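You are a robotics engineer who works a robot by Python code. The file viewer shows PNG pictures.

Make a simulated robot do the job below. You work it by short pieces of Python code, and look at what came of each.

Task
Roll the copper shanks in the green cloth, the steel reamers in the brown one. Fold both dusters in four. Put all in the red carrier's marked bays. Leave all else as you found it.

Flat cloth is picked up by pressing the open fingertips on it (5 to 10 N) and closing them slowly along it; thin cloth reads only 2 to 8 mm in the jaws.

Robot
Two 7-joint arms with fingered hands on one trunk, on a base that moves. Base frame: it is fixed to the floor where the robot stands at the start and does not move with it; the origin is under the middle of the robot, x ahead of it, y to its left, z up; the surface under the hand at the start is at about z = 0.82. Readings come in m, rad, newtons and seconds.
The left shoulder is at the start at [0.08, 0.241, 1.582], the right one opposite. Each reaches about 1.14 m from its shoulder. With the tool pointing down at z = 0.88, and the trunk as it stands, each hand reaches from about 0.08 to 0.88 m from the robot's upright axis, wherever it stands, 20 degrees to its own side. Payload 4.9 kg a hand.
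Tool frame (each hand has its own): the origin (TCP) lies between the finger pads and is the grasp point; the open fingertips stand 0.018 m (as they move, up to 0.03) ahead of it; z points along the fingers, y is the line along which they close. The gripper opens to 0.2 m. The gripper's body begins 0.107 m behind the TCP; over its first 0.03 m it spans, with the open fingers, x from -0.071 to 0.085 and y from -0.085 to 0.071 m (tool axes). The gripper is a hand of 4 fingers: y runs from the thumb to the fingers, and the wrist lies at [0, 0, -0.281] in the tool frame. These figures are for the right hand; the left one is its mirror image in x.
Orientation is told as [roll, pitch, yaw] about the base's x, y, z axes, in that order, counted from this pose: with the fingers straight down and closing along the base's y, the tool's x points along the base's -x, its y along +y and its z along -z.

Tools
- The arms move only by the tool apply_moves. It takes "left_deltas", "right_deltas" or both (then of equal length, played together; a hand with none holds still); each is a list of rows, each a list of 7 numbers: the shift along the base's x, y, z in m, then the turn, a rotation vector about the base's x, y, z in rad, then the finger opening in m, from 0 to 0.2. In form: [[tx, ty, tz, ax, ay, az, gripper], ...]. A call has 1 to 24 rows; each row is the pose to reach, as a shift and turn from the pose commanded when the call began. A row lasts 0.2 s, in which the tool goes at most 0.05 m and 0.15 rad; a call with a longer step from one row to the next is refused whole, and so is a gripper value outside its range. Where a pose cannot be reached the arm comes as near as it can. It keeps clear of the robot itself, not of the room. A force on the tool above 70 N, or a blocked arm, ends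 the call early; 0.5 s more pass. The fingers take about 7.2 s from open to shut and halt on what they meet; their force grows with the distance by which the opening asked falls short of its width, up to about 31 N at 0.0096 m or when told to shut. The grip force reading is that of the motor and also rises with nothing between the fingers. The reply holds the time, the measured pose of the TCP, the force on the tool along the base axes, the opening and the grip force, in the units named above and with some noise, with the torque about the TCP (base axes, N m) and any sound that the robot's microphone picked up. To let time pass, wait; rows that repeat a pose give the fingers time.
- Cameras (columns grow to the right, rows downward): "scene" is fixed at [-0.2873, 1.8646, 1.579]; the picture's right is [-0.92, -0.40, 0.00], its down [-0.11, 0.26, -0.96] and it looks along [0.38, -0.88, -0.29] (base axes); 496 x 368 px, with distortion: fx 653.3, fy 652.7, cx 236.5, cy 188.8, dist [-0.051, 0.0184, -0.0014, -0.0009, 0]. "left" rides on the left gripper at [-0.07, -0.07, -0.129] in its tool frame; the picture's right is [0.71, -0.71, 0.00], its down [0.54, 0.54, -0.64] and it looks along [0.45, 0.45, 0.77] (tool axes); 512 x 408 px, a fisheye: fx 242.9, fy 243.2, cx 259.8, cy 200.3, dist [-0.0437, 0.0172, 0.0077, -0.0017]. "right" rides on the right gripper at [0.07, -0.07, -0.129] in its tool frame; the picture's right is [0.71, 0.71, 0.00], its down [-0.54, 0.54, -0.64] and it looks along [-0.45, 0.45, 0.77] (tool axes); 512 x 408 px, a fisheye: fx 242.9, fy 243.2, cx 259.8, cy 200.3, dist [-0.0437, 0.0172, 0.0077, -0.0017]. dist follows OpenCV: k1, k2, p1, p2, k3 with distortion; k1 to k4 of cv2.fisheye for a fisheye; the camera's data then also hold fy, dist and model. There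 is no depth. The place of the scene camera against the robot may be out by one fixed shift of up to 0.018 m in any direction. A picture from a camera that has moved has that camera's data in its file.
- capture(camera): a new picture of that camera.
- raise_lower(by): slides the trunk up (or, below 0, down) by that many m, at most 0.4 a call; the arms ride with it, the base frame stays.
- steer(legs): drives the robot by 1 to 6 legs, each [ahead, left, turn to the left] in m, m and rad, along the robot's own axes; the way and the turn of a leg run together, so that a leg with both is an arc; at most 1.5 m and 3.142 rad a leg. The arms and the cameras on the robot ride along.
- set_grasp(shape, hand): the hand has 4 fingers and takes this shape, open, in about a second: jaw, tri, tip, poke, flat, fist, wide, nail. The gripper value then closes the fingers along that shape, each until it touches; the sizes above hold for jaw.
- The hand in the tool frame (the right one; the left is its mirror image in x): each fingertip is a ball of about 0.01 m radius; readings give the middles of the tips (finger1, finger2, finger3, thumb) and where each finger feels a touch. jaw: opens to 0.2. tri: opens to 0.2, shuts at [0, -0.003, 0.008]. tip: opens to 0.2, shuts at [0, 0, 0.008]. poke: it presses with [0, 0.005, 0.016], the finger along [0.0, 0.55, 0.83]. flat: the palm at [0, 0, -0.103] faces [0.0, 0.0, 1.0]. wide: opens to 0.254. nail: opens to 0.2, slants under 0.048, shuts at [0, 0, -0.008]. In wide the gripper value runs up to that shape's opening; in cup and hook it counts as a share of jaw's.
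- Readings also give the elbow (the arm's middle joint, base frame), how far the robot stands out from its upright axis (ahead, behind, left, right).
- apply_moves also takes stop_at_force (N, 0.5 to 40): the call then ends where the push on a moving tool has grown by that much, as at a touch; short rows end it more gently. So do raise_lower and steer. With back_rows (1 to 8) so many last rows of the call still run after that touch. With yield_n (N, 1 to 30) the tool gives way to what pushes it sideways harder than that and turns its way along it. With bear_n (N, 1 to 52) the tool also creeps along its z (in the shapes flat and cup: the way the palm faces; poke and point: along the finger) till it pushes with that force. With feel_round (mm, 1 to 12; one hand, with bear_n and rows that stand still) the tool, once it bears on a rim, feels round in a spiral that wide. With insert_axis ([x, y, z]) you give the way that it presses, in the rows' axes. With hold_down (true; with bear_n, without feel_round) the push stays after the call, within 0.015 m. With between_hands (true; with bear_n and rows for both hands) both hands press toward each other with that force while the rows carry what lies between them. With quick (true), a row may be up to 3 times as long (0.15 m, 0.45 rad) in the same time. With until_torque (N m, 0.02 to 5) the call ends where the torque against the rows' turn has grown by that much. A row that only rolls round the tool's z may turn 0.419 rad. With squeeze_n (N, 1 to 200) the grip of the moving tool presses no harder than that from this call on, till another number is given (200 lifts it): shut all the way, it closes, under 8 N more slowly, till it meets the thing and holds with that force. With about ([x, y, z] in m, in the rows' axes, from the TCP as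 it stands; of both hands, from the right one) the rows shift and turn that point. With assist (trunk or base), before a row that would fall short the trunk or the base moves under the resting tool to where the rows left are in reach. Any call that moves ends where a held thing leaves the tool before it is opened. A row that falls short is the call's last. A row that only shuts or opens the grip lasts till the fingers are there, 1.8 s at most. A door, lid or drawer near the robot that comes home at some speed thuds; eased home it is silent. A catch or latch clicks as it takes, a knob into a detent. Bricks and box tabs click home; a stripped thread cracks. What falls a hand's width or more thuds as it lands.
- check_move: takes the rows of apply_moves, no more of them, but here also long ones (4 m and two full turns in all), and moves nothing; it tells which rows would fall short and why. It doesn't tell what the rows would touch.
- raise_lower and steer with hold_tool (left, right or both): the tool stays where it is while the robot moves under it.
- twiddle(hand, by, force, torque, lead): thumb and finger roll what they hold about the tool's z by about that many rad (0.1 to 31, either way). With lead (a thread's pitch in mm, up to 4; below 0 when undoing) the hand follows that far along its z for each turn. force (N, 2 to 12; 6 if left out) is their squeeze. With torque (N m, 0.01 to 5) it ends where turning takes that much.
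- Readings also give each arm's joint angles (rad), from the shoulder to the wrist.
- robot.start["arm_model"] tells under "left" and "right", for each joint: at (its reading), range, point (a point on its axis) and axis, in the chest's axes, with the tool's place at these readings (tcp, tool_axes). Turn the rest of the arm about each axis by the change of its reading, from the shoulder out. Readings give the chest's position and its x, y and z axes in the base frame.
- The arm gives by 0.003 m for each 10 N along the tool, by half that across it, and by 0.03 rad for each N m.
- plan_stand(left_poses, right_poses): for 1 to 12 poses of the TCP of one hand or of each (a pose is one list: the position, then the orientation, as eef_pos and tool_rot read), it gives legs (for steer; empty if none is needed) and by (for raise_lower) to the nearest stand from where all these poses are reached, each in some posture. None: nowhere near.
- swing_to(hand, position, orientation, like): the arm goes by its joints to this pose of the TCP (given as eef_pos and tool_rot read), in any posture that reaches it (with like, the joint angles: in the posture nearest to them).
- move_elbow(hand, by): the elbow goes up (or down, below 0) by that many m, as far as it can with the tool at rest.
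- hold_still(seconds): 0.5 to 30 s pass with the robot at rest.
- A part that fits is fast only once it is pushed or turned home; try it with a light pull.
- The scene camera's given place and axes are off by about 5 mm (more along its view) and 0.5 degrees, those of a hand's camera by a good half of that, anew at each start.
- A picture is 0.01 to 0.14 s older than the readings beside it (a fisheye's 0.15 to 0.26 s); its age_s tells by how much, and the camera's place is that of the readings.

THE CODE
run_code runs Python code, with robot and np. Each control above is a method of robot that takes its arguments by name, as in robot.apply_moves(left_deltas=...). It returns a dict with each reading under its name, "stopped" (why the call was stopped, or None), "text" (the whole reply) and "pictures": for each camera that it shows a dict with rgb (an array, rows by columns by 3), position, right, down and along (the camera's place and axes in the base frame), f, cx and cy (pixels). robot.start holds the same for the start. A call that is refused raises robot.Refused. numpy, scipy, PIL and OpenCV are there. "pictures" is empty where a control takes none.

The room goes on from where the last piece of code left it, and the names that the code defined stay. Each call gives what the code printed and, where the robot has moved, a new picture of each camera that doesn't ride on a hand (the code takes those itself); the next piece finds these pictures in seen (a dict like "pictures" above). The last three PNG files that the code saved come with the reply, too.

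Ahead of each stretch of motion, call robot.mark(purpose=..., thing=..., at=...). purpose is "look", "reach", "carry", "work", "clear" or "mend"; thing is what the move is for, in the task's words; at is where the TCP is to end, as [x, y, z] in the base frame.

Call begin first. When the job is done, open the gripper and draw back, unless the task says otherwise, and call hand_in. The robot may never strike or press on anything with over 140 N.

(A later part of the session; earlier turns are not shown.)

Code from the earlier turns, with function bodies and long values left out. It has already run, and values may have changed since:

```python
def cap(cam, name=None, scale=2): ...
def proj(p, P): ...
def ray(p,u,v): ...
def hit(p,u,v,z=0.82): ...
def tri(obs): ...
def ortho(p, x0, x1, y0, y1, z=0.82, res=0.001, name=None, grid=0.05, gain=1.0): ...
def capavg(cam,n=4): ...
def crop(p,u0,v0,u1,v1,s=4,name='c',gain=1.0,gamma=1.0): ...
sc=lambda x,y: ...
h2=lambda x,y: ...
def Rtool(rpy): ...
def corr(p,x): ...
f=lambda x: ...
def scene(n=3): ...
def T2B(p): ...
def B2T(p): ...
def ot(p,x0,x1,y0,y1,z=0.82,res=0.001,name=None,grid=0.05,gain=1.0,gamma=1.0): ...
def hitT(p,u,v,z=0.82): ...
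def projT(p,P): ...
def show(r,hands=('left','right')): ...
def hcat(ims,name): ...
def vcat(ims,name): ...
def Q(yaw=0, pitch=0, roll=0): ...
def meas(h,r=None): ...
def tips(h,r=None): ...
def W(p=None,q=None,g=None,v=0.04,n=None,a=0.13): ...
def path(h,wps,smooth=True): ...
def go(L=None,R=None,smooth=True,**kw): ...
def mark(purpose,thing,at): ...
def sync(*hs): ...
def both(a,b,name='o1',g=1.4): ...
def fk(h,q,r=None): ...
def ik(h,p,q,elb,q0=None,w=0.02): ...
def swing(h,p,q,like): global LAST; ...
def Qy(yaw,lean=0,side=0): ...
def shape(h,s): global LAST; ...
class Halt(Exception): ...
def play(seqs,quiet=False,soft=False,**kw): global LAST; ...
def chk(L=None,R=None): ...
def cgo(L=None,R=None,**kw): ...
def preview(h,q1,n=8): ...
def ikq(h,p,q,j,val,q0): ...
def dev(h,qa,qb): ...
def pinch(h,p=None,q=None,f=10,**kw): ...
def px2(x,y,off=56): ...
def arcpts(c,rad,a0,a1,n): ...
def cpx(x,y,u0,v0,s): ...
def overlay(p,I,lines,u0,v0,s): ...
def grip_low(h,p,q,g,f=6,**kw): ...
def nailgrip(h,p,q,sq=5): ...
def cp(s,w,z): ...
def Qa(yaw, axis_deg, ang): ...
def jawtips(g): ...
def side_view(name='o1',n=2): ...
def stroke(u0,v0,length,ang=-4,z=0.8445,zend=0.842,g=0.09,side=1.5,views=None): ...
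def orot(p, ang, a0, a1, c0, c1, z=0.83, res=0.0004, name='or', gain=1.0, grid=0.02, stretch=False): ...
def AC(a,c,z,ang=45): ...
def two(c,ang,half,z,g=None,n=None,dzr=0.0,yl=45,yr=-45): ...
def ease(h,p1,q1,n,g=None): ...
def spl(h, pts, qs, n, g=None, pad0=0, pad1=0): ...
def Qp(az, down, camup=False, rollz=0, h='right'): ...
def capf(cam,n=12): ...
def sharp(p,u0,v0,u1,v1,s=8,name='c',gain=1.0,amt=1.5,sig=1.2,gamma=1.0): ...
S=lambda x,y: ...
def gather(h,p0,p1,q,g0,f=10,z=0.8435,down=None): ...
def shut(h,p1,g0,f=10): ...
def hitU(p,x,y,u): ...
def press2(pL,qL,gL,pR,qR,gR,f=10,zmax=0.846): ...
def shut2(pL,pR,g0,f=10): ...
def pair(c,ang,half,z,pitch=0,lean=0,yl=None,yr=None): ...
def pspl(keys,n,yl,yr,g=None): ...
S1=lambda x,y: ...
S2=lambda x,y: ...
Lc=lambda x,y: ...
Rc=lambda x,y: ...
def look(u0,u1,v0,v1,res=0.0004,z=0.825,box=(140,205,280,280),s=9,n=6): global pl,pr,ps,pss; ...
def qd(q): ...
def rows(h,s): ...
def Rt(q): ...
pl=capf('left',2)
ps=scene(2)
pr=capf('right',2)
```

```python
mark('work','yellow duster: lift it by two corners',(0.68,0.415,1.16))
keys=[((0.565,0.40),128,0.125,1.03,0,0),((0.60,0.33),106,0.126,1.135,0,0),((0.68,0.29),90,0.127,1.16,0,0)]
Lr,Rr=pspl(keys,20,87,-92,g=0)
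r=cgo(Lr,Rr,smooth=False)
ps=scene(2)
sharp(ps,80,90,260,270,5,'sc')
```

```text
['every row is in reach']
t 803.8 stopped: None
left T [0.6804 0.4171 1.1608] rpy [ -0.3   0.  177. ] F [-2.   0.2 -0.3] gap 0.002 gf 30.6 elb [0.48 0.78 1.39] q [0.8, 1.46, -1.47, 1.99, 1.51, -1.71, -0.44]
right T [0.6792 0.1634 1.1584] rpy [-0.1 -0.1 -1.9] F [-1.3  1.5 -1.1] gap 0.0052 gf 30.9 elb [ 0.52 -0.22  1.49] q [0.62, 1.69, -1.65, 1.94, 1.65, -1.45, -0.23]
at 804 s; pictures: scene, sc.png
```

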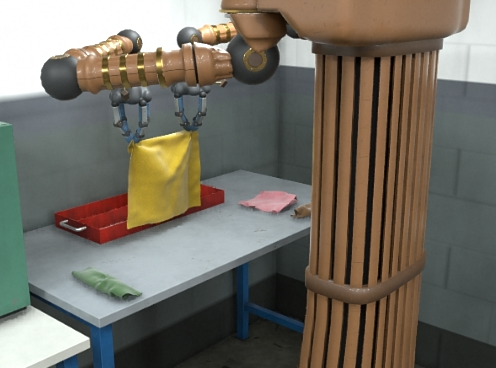

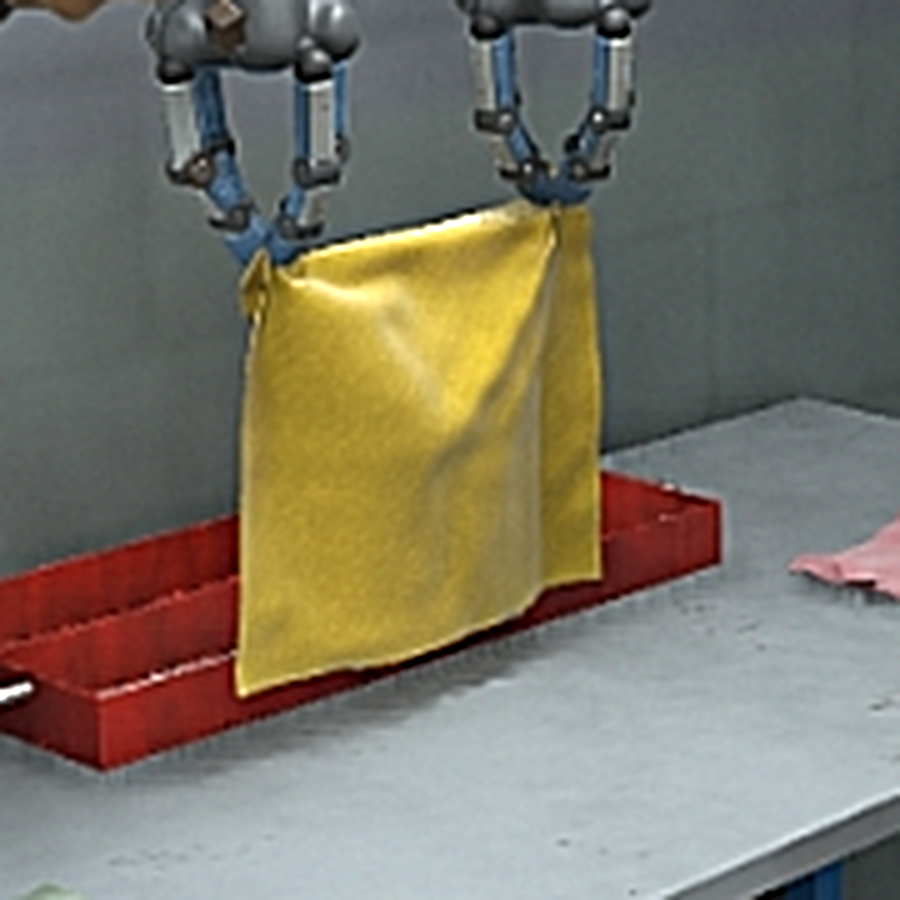

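```python
for nm,(x,y) in dict(BL=(240,696),BR=(602,580),TL=(255,258),TR=(588,205),mid=(430,652),mid2=(540,595)).items():
    print(nm,[hitU(ps,80+x/5,90+y/5,u).round(3) for u in (0.66,0.68,0.70)])
```

```text
BL [array([0.66 , 0.465, 0.877]), array([0.68 , 0.449, 0.867]), array([0.7  , 0.433, 0.858])]
BR [array([0.66 , 0.144, 0.872]), array([0.68 , 0.123, 0.862]), array([0.7  , 0.102, 0.853])]
TL [array([0.66 , 0.437, 1.148]), array([0.68 , 0.421, 1.143]), array([0.7  , 0.404, 1.137])]
TR [array([0.66 , 0.151, 1.136]), array([0.68 , 0.131, 1.13 ]), array([0.7  , 0.11 , 1.124])]
mid [array([0.66 , 0.306, 0.863]), array([0.68 , 0.287, 0.853]), array([0.7  , 0.269, 0.843])]
mid2 [array([0.66 , 0.204, 0.876]), array([0.68 , 0.184, 0.867]), array([0.7  , 0.164, 0.857])]
at 804 s; pictures: none, as the robot has not moved
```

```python
mark('work','yellow duster: lay the lower half',(0.40,0.417,0.912))
keys=[((0.655,0.29),90,0.128,1.127,0,0),((0.598,0.29),90,0.128,1.083,2,0),((0.525,0.29),90,0.128,1.012,5,0),((0.447,0.29),90,0.128,0.943,8,0),((0.40,0.29),90,0.128,0.912,10,0)]
Lr,Rr=pspl(keys,20,87,-92,g=0)
r=cgo(Lr,Rr,smooth=False)
ps=scene(3)
sharp(ps,120,170,300,290,6,'sc')
pl=capf('left',3); pr=capf('right',3)
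a=ot(pl,0.36,0.76,0.05,0.53,0.823,0.0006,grid=0.05,gain=1.3); b=ot(pr,0.36,0.76,0.05,0.53,0.823,0.0006,grid=0.05,gain=1.4)
hcat([a,b],'o1')
```

```text
['every row is in reach']
t 809.5 stopped: None
left T [0.4005 0.4185 0.9127] rpy [  0.4  -9.9 177.1] F [-0.4 -0.5  0. ] gap 0.002 gf 31.2 elb [0.36 0.82 1.23] q [1.08, 1.15, -2.13, 2.38, 1.05, -1.55, -0.18]
right T [0.3993 0.1625 0.9113] rpy [-0.4  9.9 -2.1] F [0.1 1.3 1.4] gap 0.0052 gf 30.7 elb [ 0.5  -0.23  1.31] q [0.65, 1.34, -2.16, 2.31, 1.16, -1.29, 0.22]
at 811 s; pictures: scene, sc.png, o1.png
```

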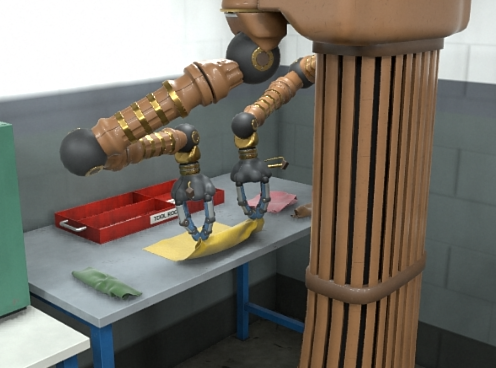

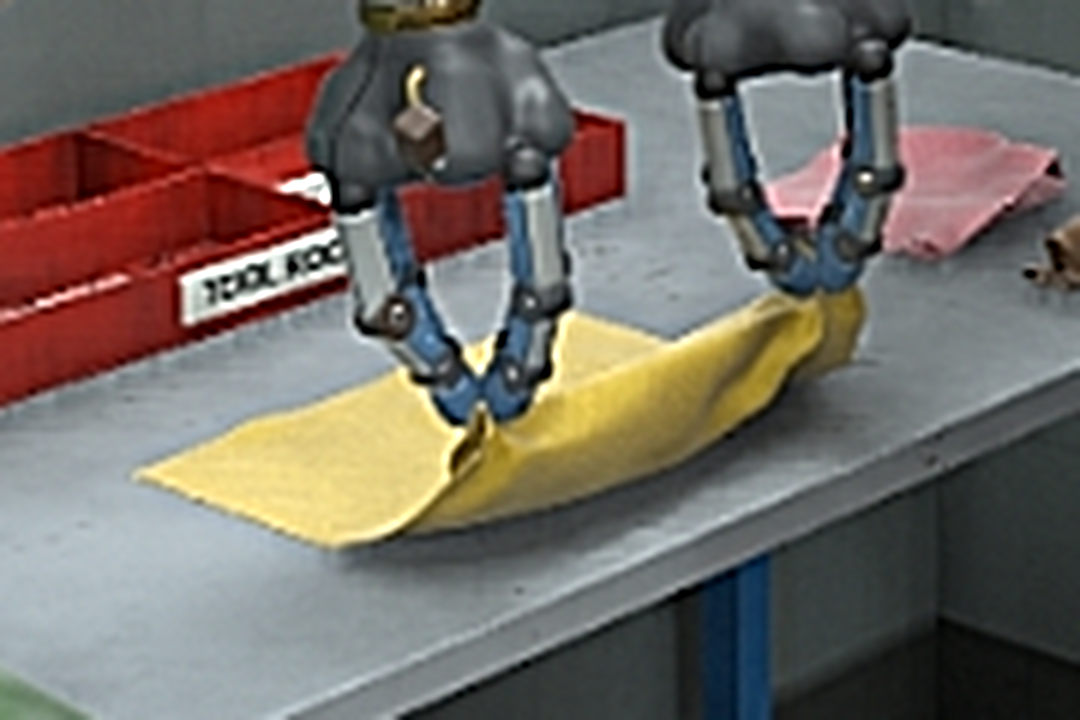

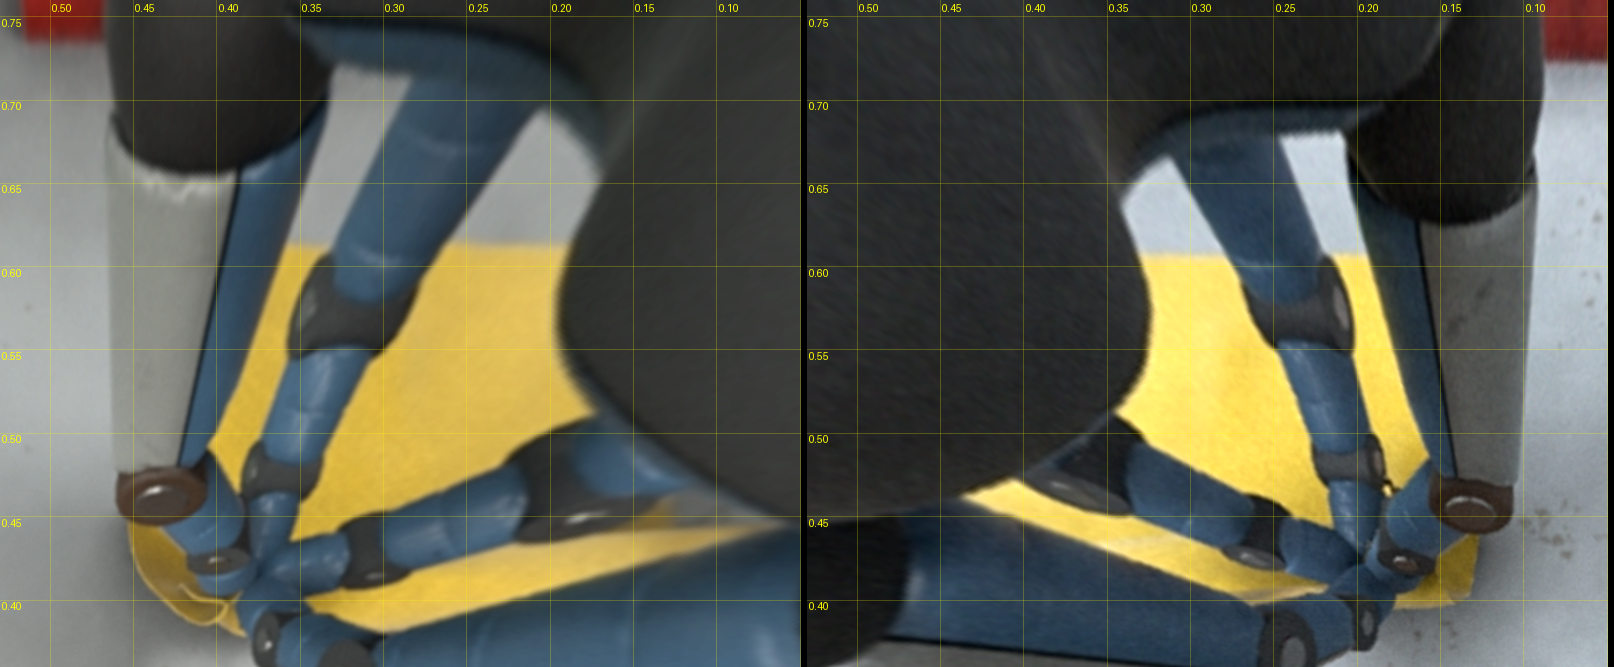

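```python
for nm,(x,y) in dict(BL=(135,476),BR=(570,312)).items():
    print(nm,hitT(ps,120+x/6,170+y/6,0.822).round(3))
mark('work','yellow duster: first fold',(0.568,0.417,0.85))
keys=[((0.445,0.289),90,0.128,0.92,4,0),((0.495,0.288),90,0.128,0.914,-4,0),((0.545,0.288),90,0.128,0.882,-12,0)]
Lr,Rr=pspl(keys,12,87,-92,g=0)
r=cgo(Lr,Rr,smooth=False)
ps=scene(3)
sharp(ps,120,170,300,290,6,'sc')
pl=capf('left',3); pr=capf('right',3)
a=ot(pl,0.38,0.70,0.05,0.53,0.823,0.0006,grid=0.05,gain=1.3); b=ot(pr,0.38,0.70,0.05,0.53,0.823,0.0006,grid=0.05,gain=1.4)
hcat([a,b],'o1')
```

```text
BL [0.605 0.457 0.822]
BR [0.606 0.128 0.822]
['every row is in reach']
t 813.7 stopped: None
left T [0.5462 0.4169 0.8826] rpy [ -0.8  12.  176.9] F [-0.8  0.4 -0.9] gap 0.002 gf 30.9 elb [0.38 0.81 1.23] q [1.03, 1.15, -2.13, 2.25, 0.68, -1.42, -0.21]
right T [0.544  0.1602 0.8809] rpy [  0.6 -11.9  -2.1] F [-2.8  1.1  2.1] gap 0.0052 gf 30.9 elb [ 0.51 -0.22  1.32] q [0.63, 1.36, -2.19, 2.19, 0.78, -1.26, 0.27]
at 814 s; pictures: scene, sc.png, o1.png
```

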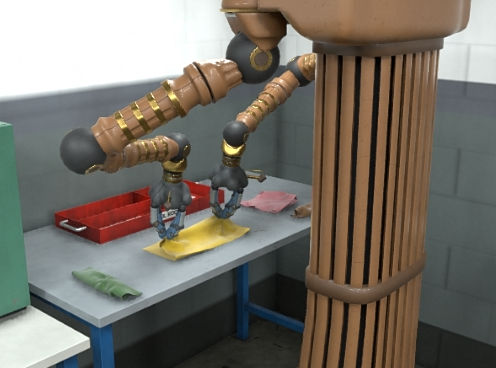

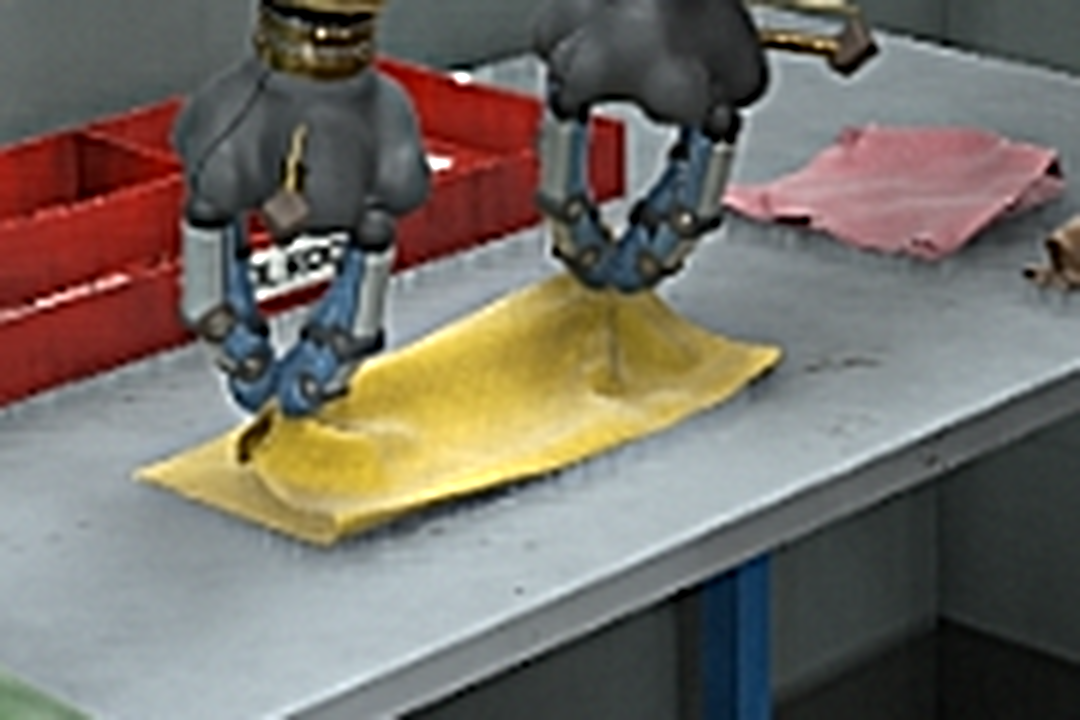

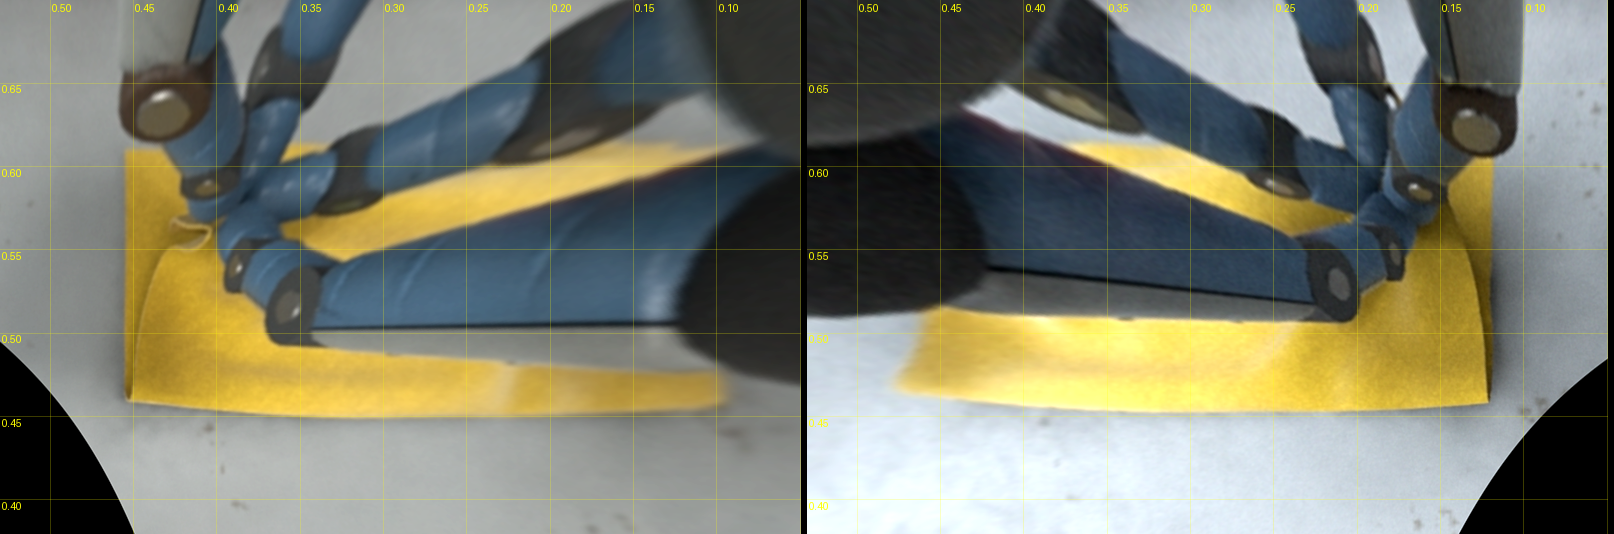

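```python
keys=[((0.562,0.288),90,0.129,0.866,-12,0),((0.556,0.288),90,0.130,0.848,-6,0)]
Lr,Rr=pspl(keys,6,87,-92,g=0)
r=cgo(Lr,Rr,smooth=False,quiet=True)
mark('clear','yellow duster: let go',(0.56,0.43,0.98))
r=cgo([W((0.558,0.422,0.848),Q(177,0),0.04,n=7)],[W((0.558,0.154,0.848),Q(-2,0),0.04,n=7)],smooth=False,quiet=True)
r=cgo([W((0.562,0.426,0.90),None,0.06,n=4),W((0.56,0.44,0.98),Q(180,3),0.08,n=4)],[W((0.562,0.15,0.90),None,0.06,n=4),W((0.56,0.135,0.98),Q(0,3),0.08,n=4)])
ps=scene(6)
sharp(ps,120,190,280,280,7,'sc')
pl=capf('left',6); pr=capf('right',6)
a=ot(pl,0.40,0.68,0.07,0.51,0.825,0.00055,grid=0.05,gain=1.2); b=ot(pr,0.40,0.68,0.07,0.51,0.825,0.00055,grid=0.05,gain=1.3)
hcat([a,b],'o1')
```

```text
['every row is in reach']
['every row is in reach']
['every row is in reach']
t 819.8 stopped: None
left T [0.561  0.4405 0.9803] rpy [  0.   -2.8 180.2] F [-0.6  1.9 -0.7] gap 0.0806 gf 0.1 elb [0.41 0.82 1.3 ] q [0.99, 1.28, -1.85, 2.2, 1.22, -1.54, -0.31]
right T [0.5588 0.1352 0.9791] rpy [ 0.2  3.  -0.1] F [-1.3  1.3 -0.8] gap 0.0792 gf 0.0 elb [ 0.51 -0.25  1.41] q [0.69, 1.55, -2.0, 2.15, 1.35, -1.23, -0.07]
at 820 s; pictures: scene, sc.png, o1.png
```

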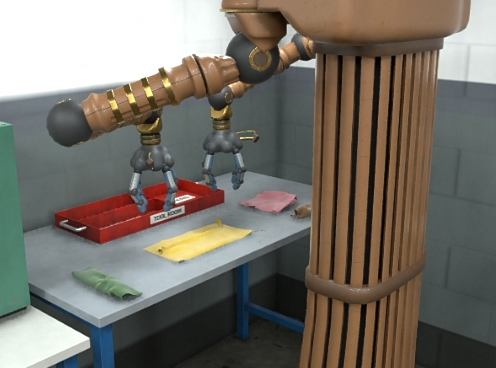

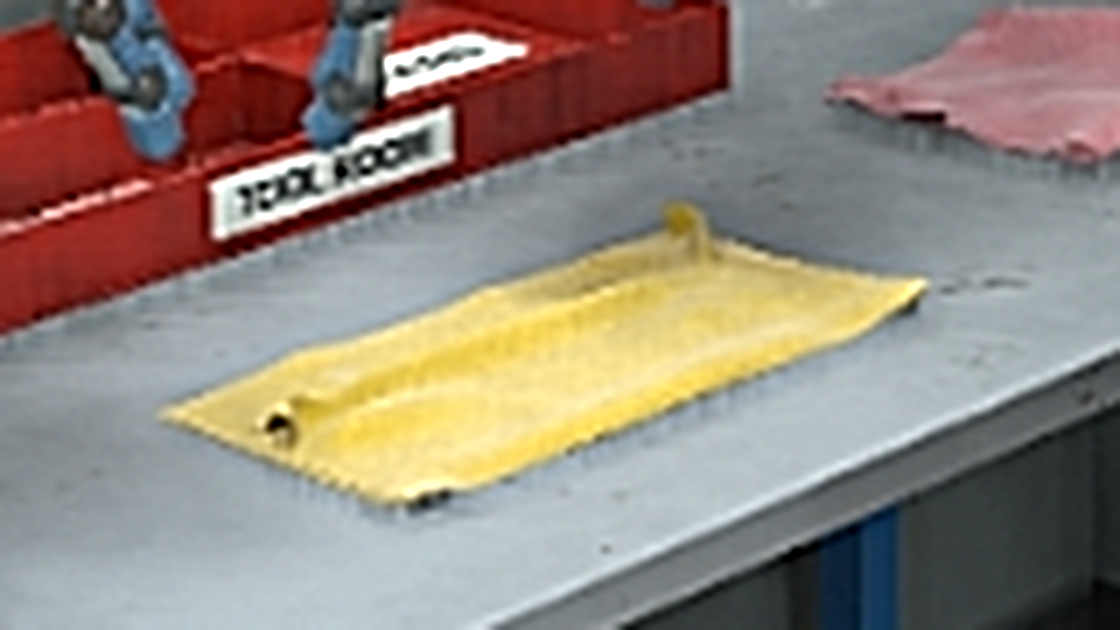

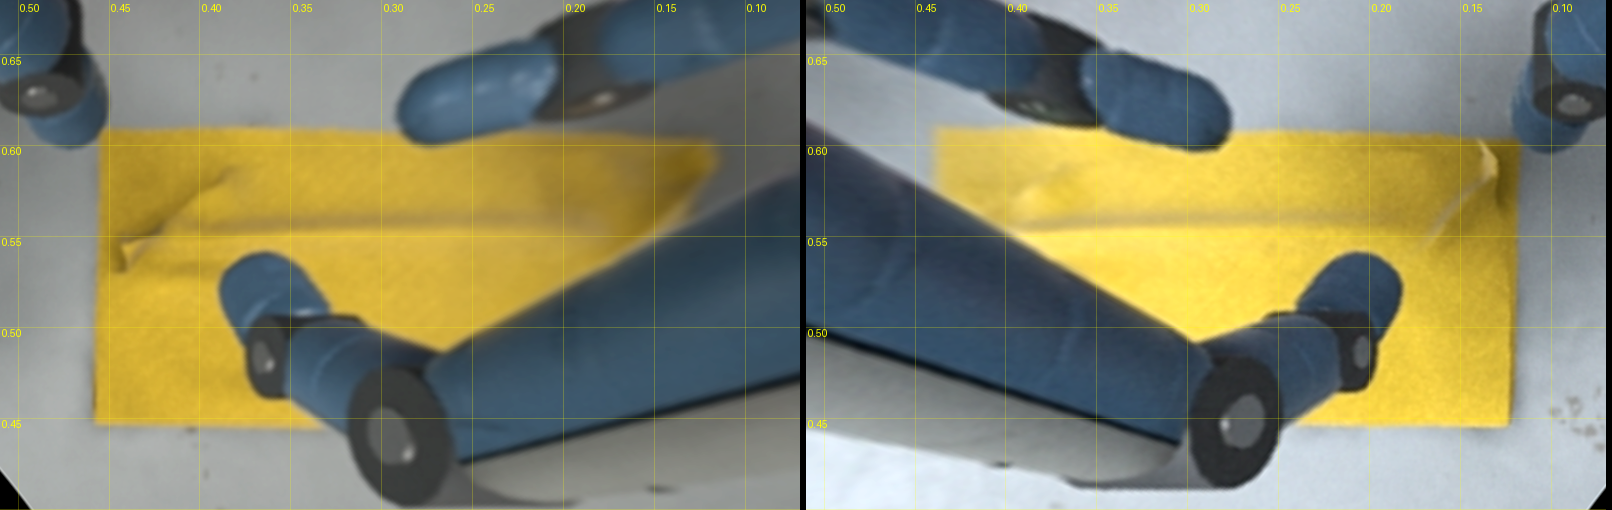

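```python
pr=capf('right',14); pl=capf('left',14)
x,y=projT(pl,(0.56,0.41,0.83))
b=sharp(pl,int(x-45),int(y-45),int(x+45),int(y+45),9,'l',gain=1.3,amt=1.5)
x,y=projT(pr,(0.58,0.15,0.83))
a=sharp(pr,int(x-45),int(y-45),int(x+45),int(y+45),9,'r',gain=1.2,amt=1.2)
ps=scene(16)
sharp(ps,140,236,185,266,20,'sc')
```

```text
at 820 s; pictures: l.png, r.png, sc.png
```

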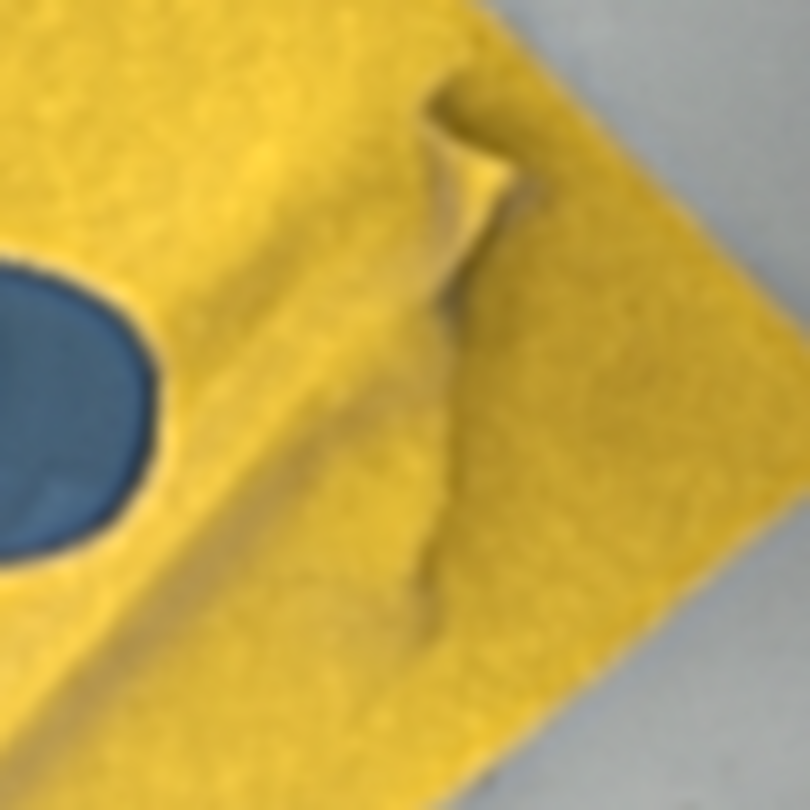

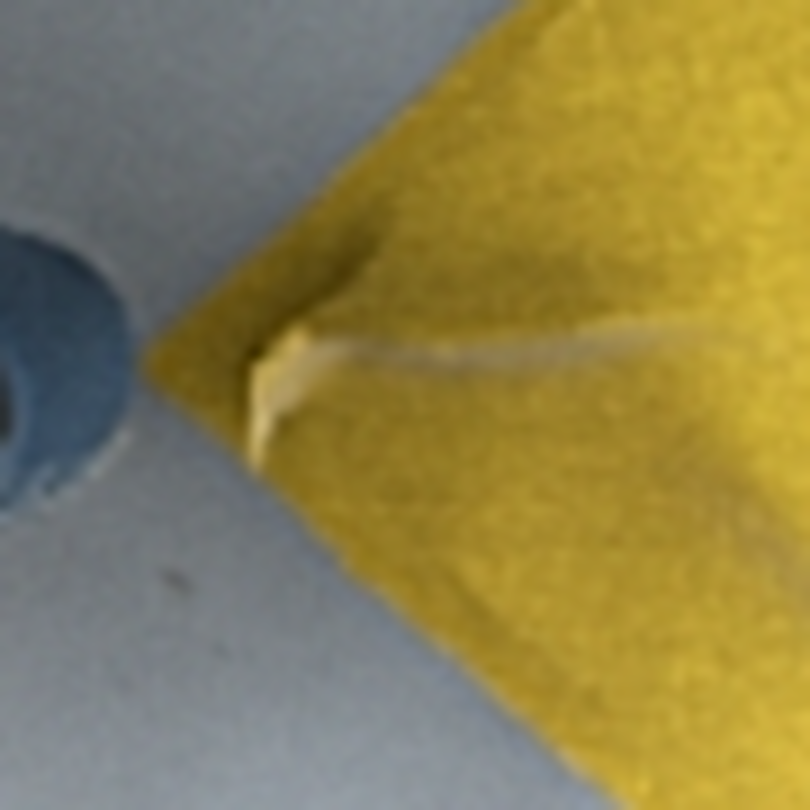

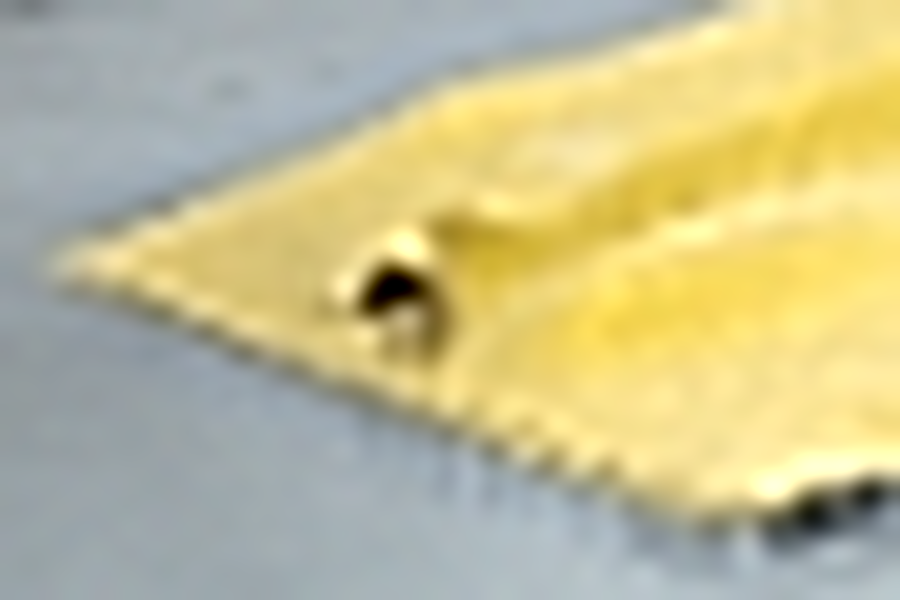

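```python
mark('reach','yellow duster: middle of the strip for the second fold',(0.522,0.2875,0.845))
r=shape('right','tip')
Lr=spl('left',[(0.565,0.53,1.0),(0.56,0.62,1.02)],[Q(182,3),Q(185,3)],28,g=0.08)
Rr=spl('right',[(0.545,0.22,0.96),(0.525,0.28,0.90),(0.522,0.2875,0.868)],[Q(0,2),Q(0,0),Q(0,0)],28,g=0.043)
r=cgo(Lr,Rr,smooth=False)
pr=capf('right',6)
ot(pr,0.40,0.68,0.07,0.51,0.825,0.0005,name='o1',grid=0.05,gain=1.3)
print(tips('right').round(3))
```

```text
['every row is in reach']
t 831.0 stopped: None
left T [0.5607 0.6205 1.0208] rpy [ -0.4  -3.  185.2] F [-0.1  0.7  0.1] gap 0.0806 gf 0.0 elb [0.28 0.91 1.35] q [1.35, 1.4, -1.81, 2.19, 1.33, -1.51, -0.61]
right T [0.5207 0.2884 0.867 ] rpy [ 0.1  0.  -0.2] F [-0.8  1.5  0.5] gap 0.0435 gf 0.1 elb [ 0.56 -0.1   1.31] q [0.32, 1.32, -2.07, 1.95, 1.13, -1.22, 0.21]
[[0.374 0.288 0.88 ]
 [0.522 0.319 0.859]
 [0.667 0.288 0.88 ]
 [0.52  0.257 0.859]]
at 831 s; pictures: scene, o1.png
```

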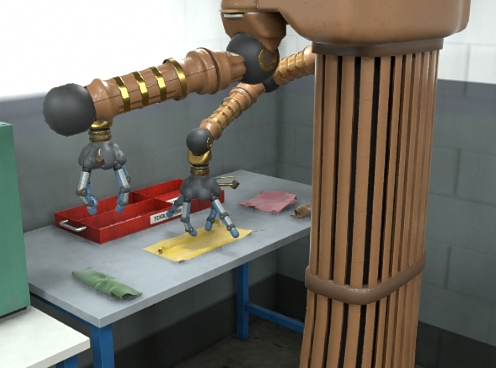

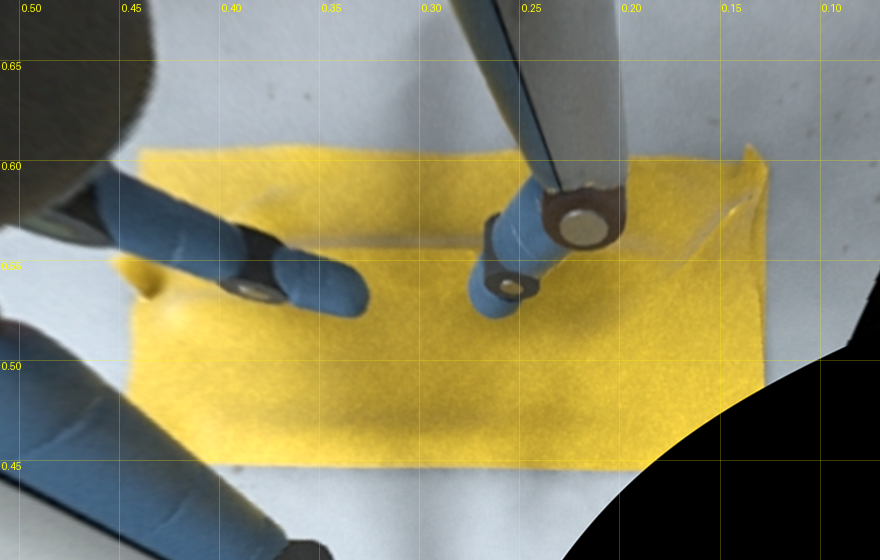

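```python
mark('work','yellow duster: second fold',(0.523,0.287,0.84))
r=gather('right',(0.523,0.287),(0.523,0.287),Q(-0.5,0),0.043,f=12,z=0.846)
r=cgo(None,[W((0.523,0.287,0.86),None,0,n=3),W((0.523,0.287,0.925),None,0,n=4)])
ps=scene(3); pr=capf('right',3)
sharp(ps,120,180,280,280,7,'sc')
sharp(pr,0,0,512,408,2,'r',gain=1.3)
```

```text
['every row is in reach']
pressed [0.5217 0.2882 0.8397] [-2.5  1.1 12.6] None
t 837.8 stopped: None
right T [0.522  0.2878 0.84  ] rpy [ 0.2  0.  -0.7] F [-1.   0.2 11.8] gap 0.0026 gf 30.9 elb [ 0.55 -0.09  1.29] q [0.32, 1.28, -2.1, 1.91, 1.09, -1.2, 0.2]
[[0.407 0.289 0.834]
 [0.522 0.298 0.833]
 [0.651 0.286 0.84 ]
 [0.522 0.279 0.832]]
['every row is in reach']
t 839.8 stopped: None
right T [0.5245 0.2859 0.9252] rpy [ 0.   0.1 -0.7] F [-0.2  1.  -2.4] gap 0.0026 gf 30.6 elb [ 0.56 -0.11  1.34] q [0.35, 1.38, -1.99, 2.03, 1.2, -1.29, 0.22]
at 840 s; pictures: scene, sc.png, r.png
```

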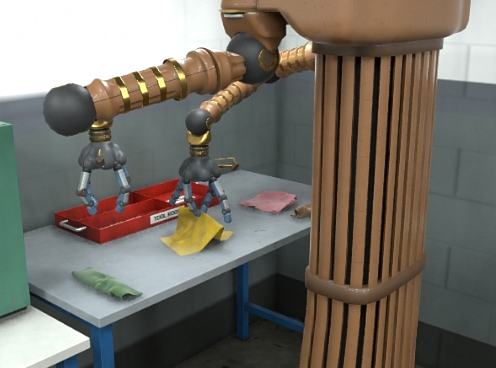

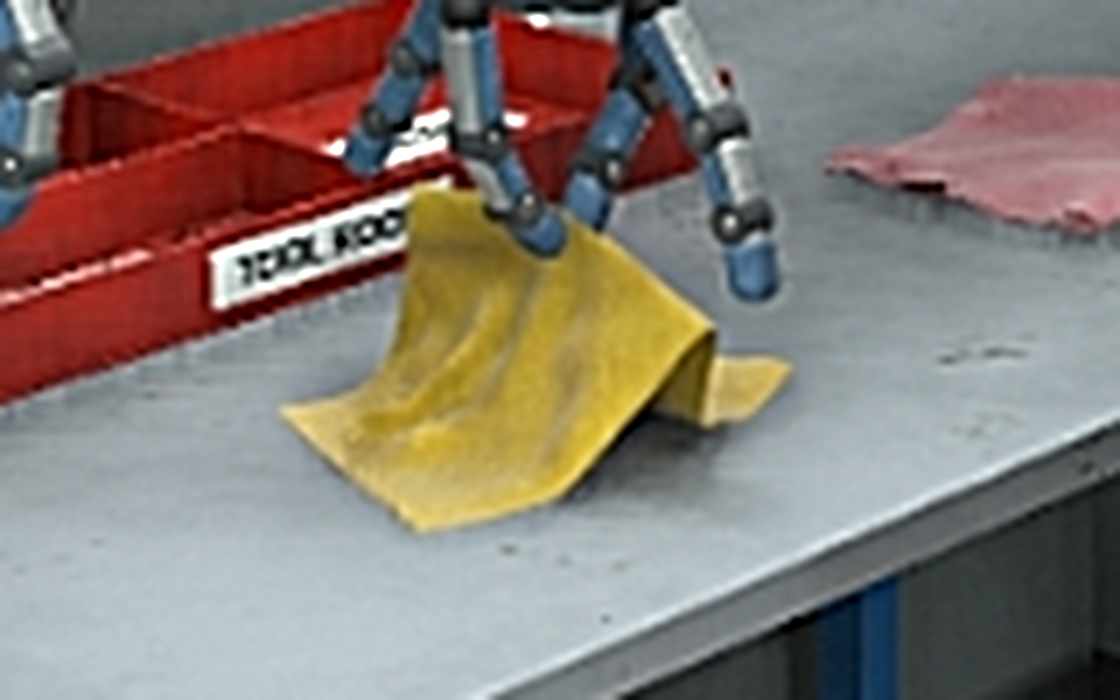

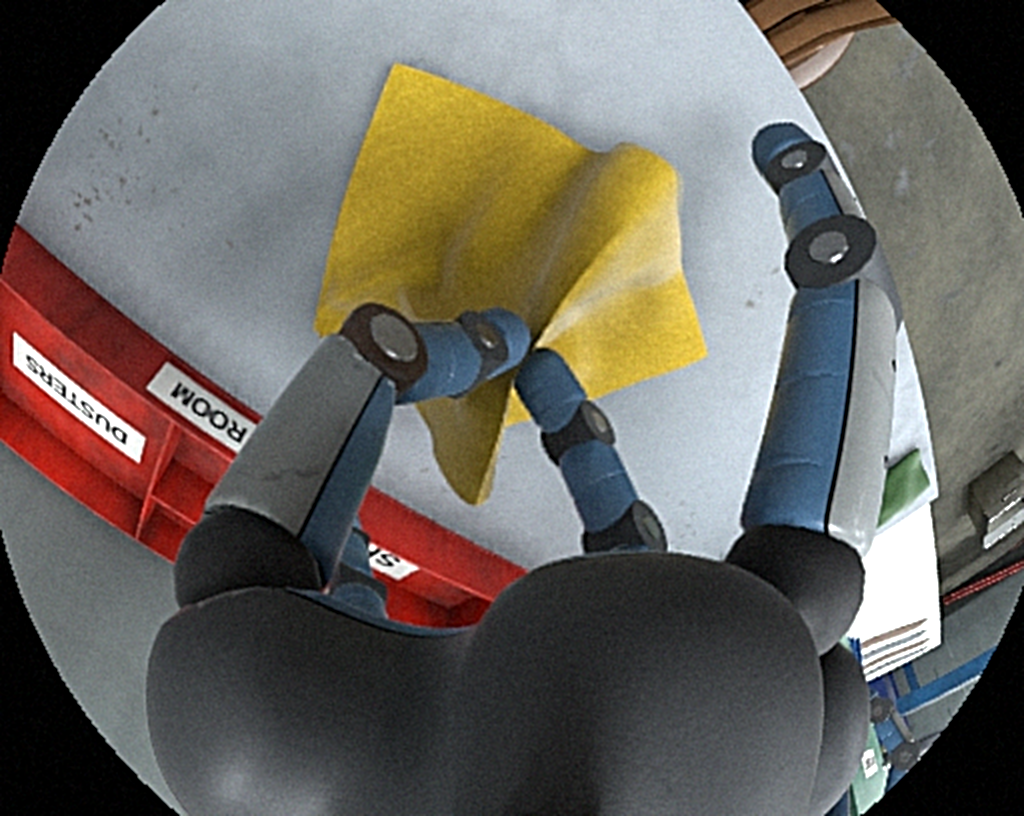

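```python
Rr=spl('right',[(0.535,0.28,1.0),(0.59,0.25,1.045),(0.66,0.21,1.052)],[Q(0,0),Q(0,0),Q(0,0,3)],8,g=0)
r=cgo(None,Rr,smooth=False)
ps=scene(3); pr=capf('right',2); pl=capf('left',3)
sharp(ps,150,150,230,230,11,'sc')
sharp(pr,100,30,400,300,3,'r',gain=1.4)
x,y=projT(pl,(0.66,0.21,0.97)); print(x,y)
sharp(pl,max(0,int(x-60)),int(y-60),int(x+60),int(y+60),7,'l',gain=1.4)
```

```text
['every row is in reach']
t 842.4 stopped: None
right T [0.6611 0.2086 1.0525] rpy [2.8 0.  0.1] F [-0.2  0.9 -0.8] gap 0.0026 gf 31.1 elb [ 0.54 -0.2   1.42] q [0.55, 1.56, -1.79, 1.93, 1.48, -1.32, -0.19]
138.9875097916186 309.62361423989813
at 843 s; pictures: scene, sc.png, r.png, l.png
```

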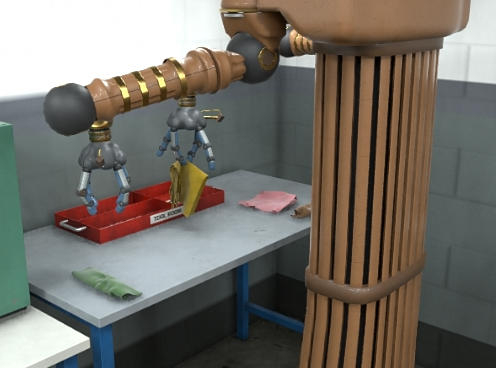

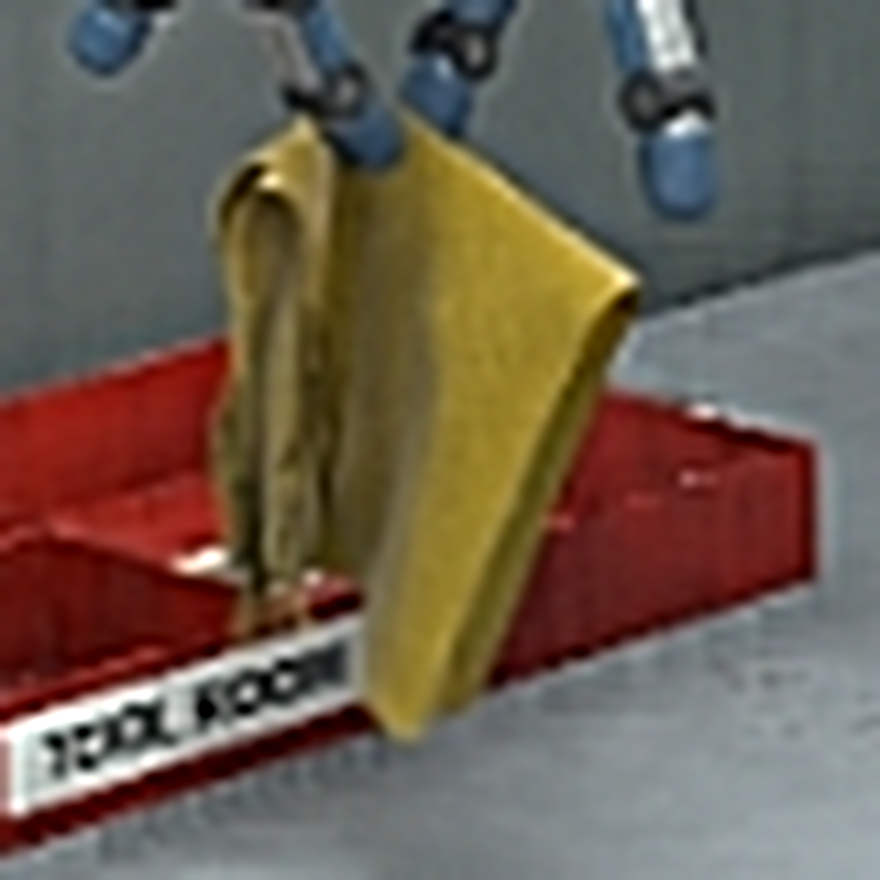

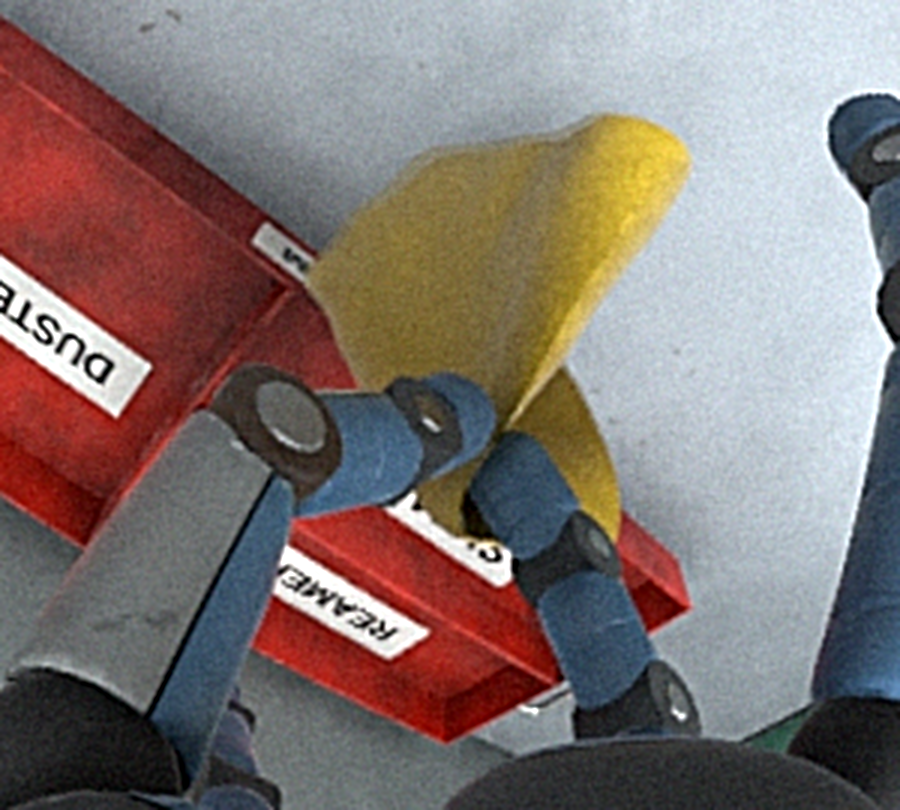

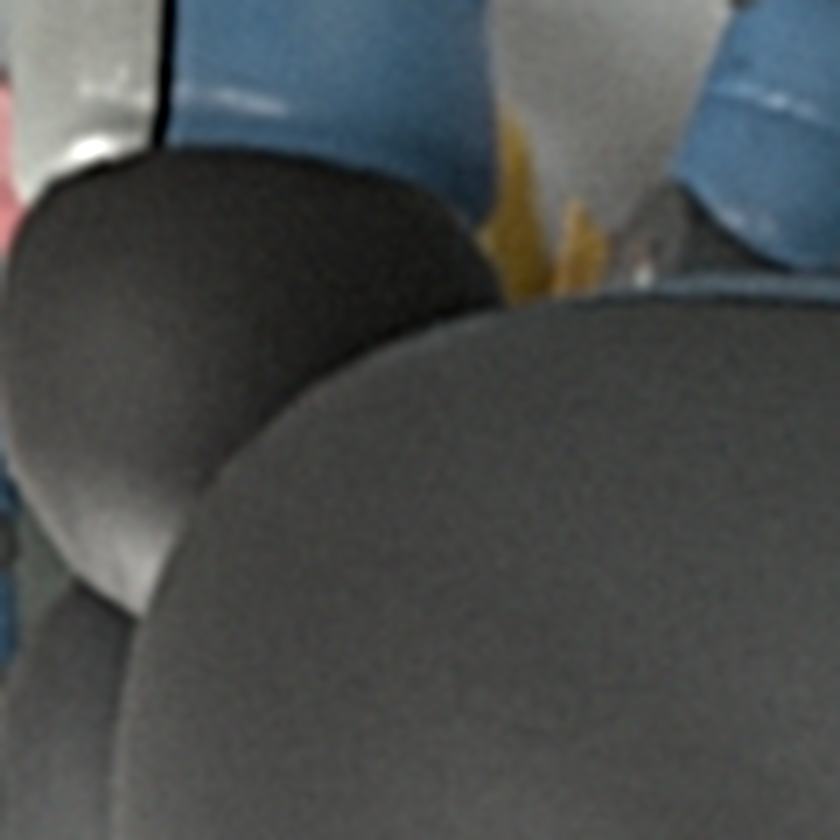

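```python
mark('carry','yellow duster: into the DUSTERS bay',(0.861,0.005,0.895))
pts=[(0.76,0.18,1.075),(0.85,0.15,1.055),(0.861,0.125,1.003),(0.861,0.085,0.958)]
qs=[Q(-22,0,4),Q(-40,0,8),Q(-40,0,15),Q(-32,0,25)]
Rr=spl('right',pts,qs,15,g=0)
r=cgo(None,Rr,smooth=False)
ps=scene(1); pr=capf('right',1)
sharp(ps,140,140,230,215,11,'sc')
sharp(pr,60,0,460,330,2.5,'r',gain=1.4)
```

```text
['every row is in reach']
t 846.7 stopped: None
right T [0.862  0.0829 0.9581] rpy [ 21.5  12.8 -29.9] F [-1.5  2.8 -1.3] gap 0.0026 gf 30.9 elb [ 0.5  -0.23  1.3 ] q [0.67, 1.26, -1.65, 1.23, 1.69, -1.17, -0.53]
at 847 s; pictures: scene, sc.png, r.png
```

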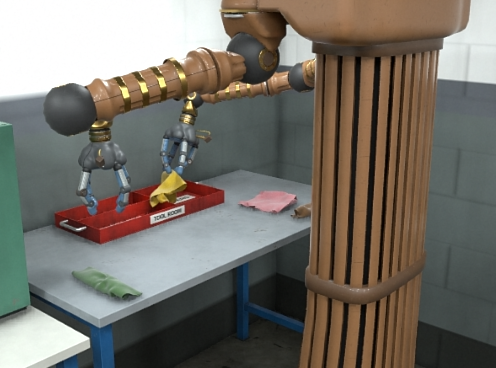

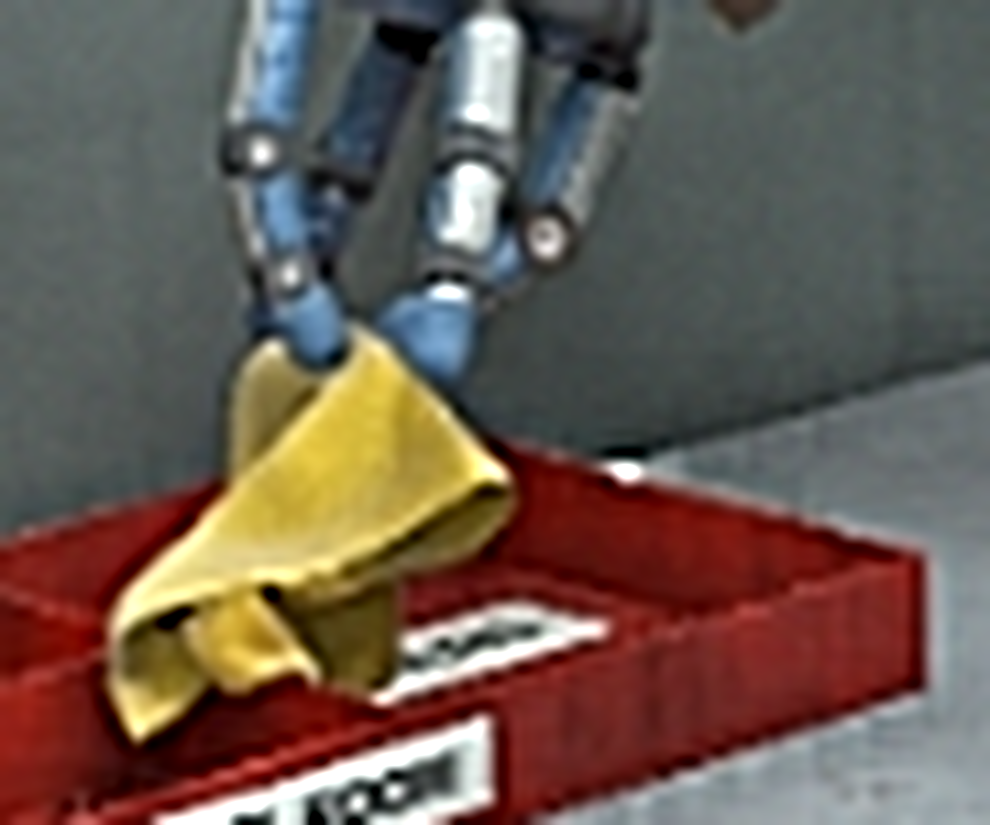

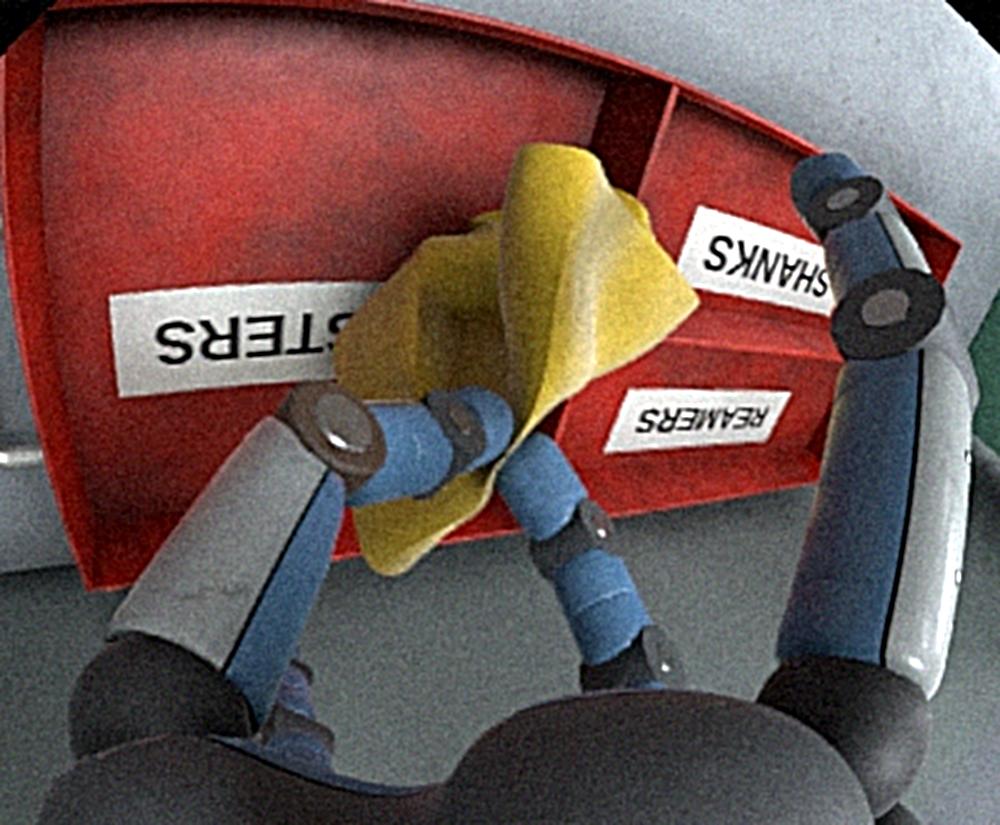

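```python
pts=[(0.861,0.062,0.955),(0.861,0.028,0.932),(0.861,-0.003,0.902)]
qs=[Q(-10,0,28),Q(4,0,33),Q(2,0,36)]
Rr=spl('right',pts,qs,11,g=0)
r=cgo(None,Rr,smooth=False)
ps=scene(1); pr=capf('right',1)
sharp(ps,140,140,230,215,11,'sc')
sharp(pr,60,0,460,330,2.5,'r',gain=1.4)
print(tips('right').round(3))
```

```text
['every row is in reach']
t 850.0 stopped: None
right T [ 0.8622 -0.0048  0.9016] rpy [35.7 -1.2  1.6] F [-1.3 -1.1  0.4] gap 0.0026 gf 31.5 elb [ 0.46 -0.24  1.24] q [0.74, 1.12, -1.54, 0.98, 1.81, -1.23, -1.52]
[[ 0.748 -0.005  0.894]
 [ 0.862  0.008  0.901]
 [ 0.992 -0.002  0.904]
 [ 0.863 -0.008  0.891]]
at 850 s; pictures: scene, sc.png, r.png
```

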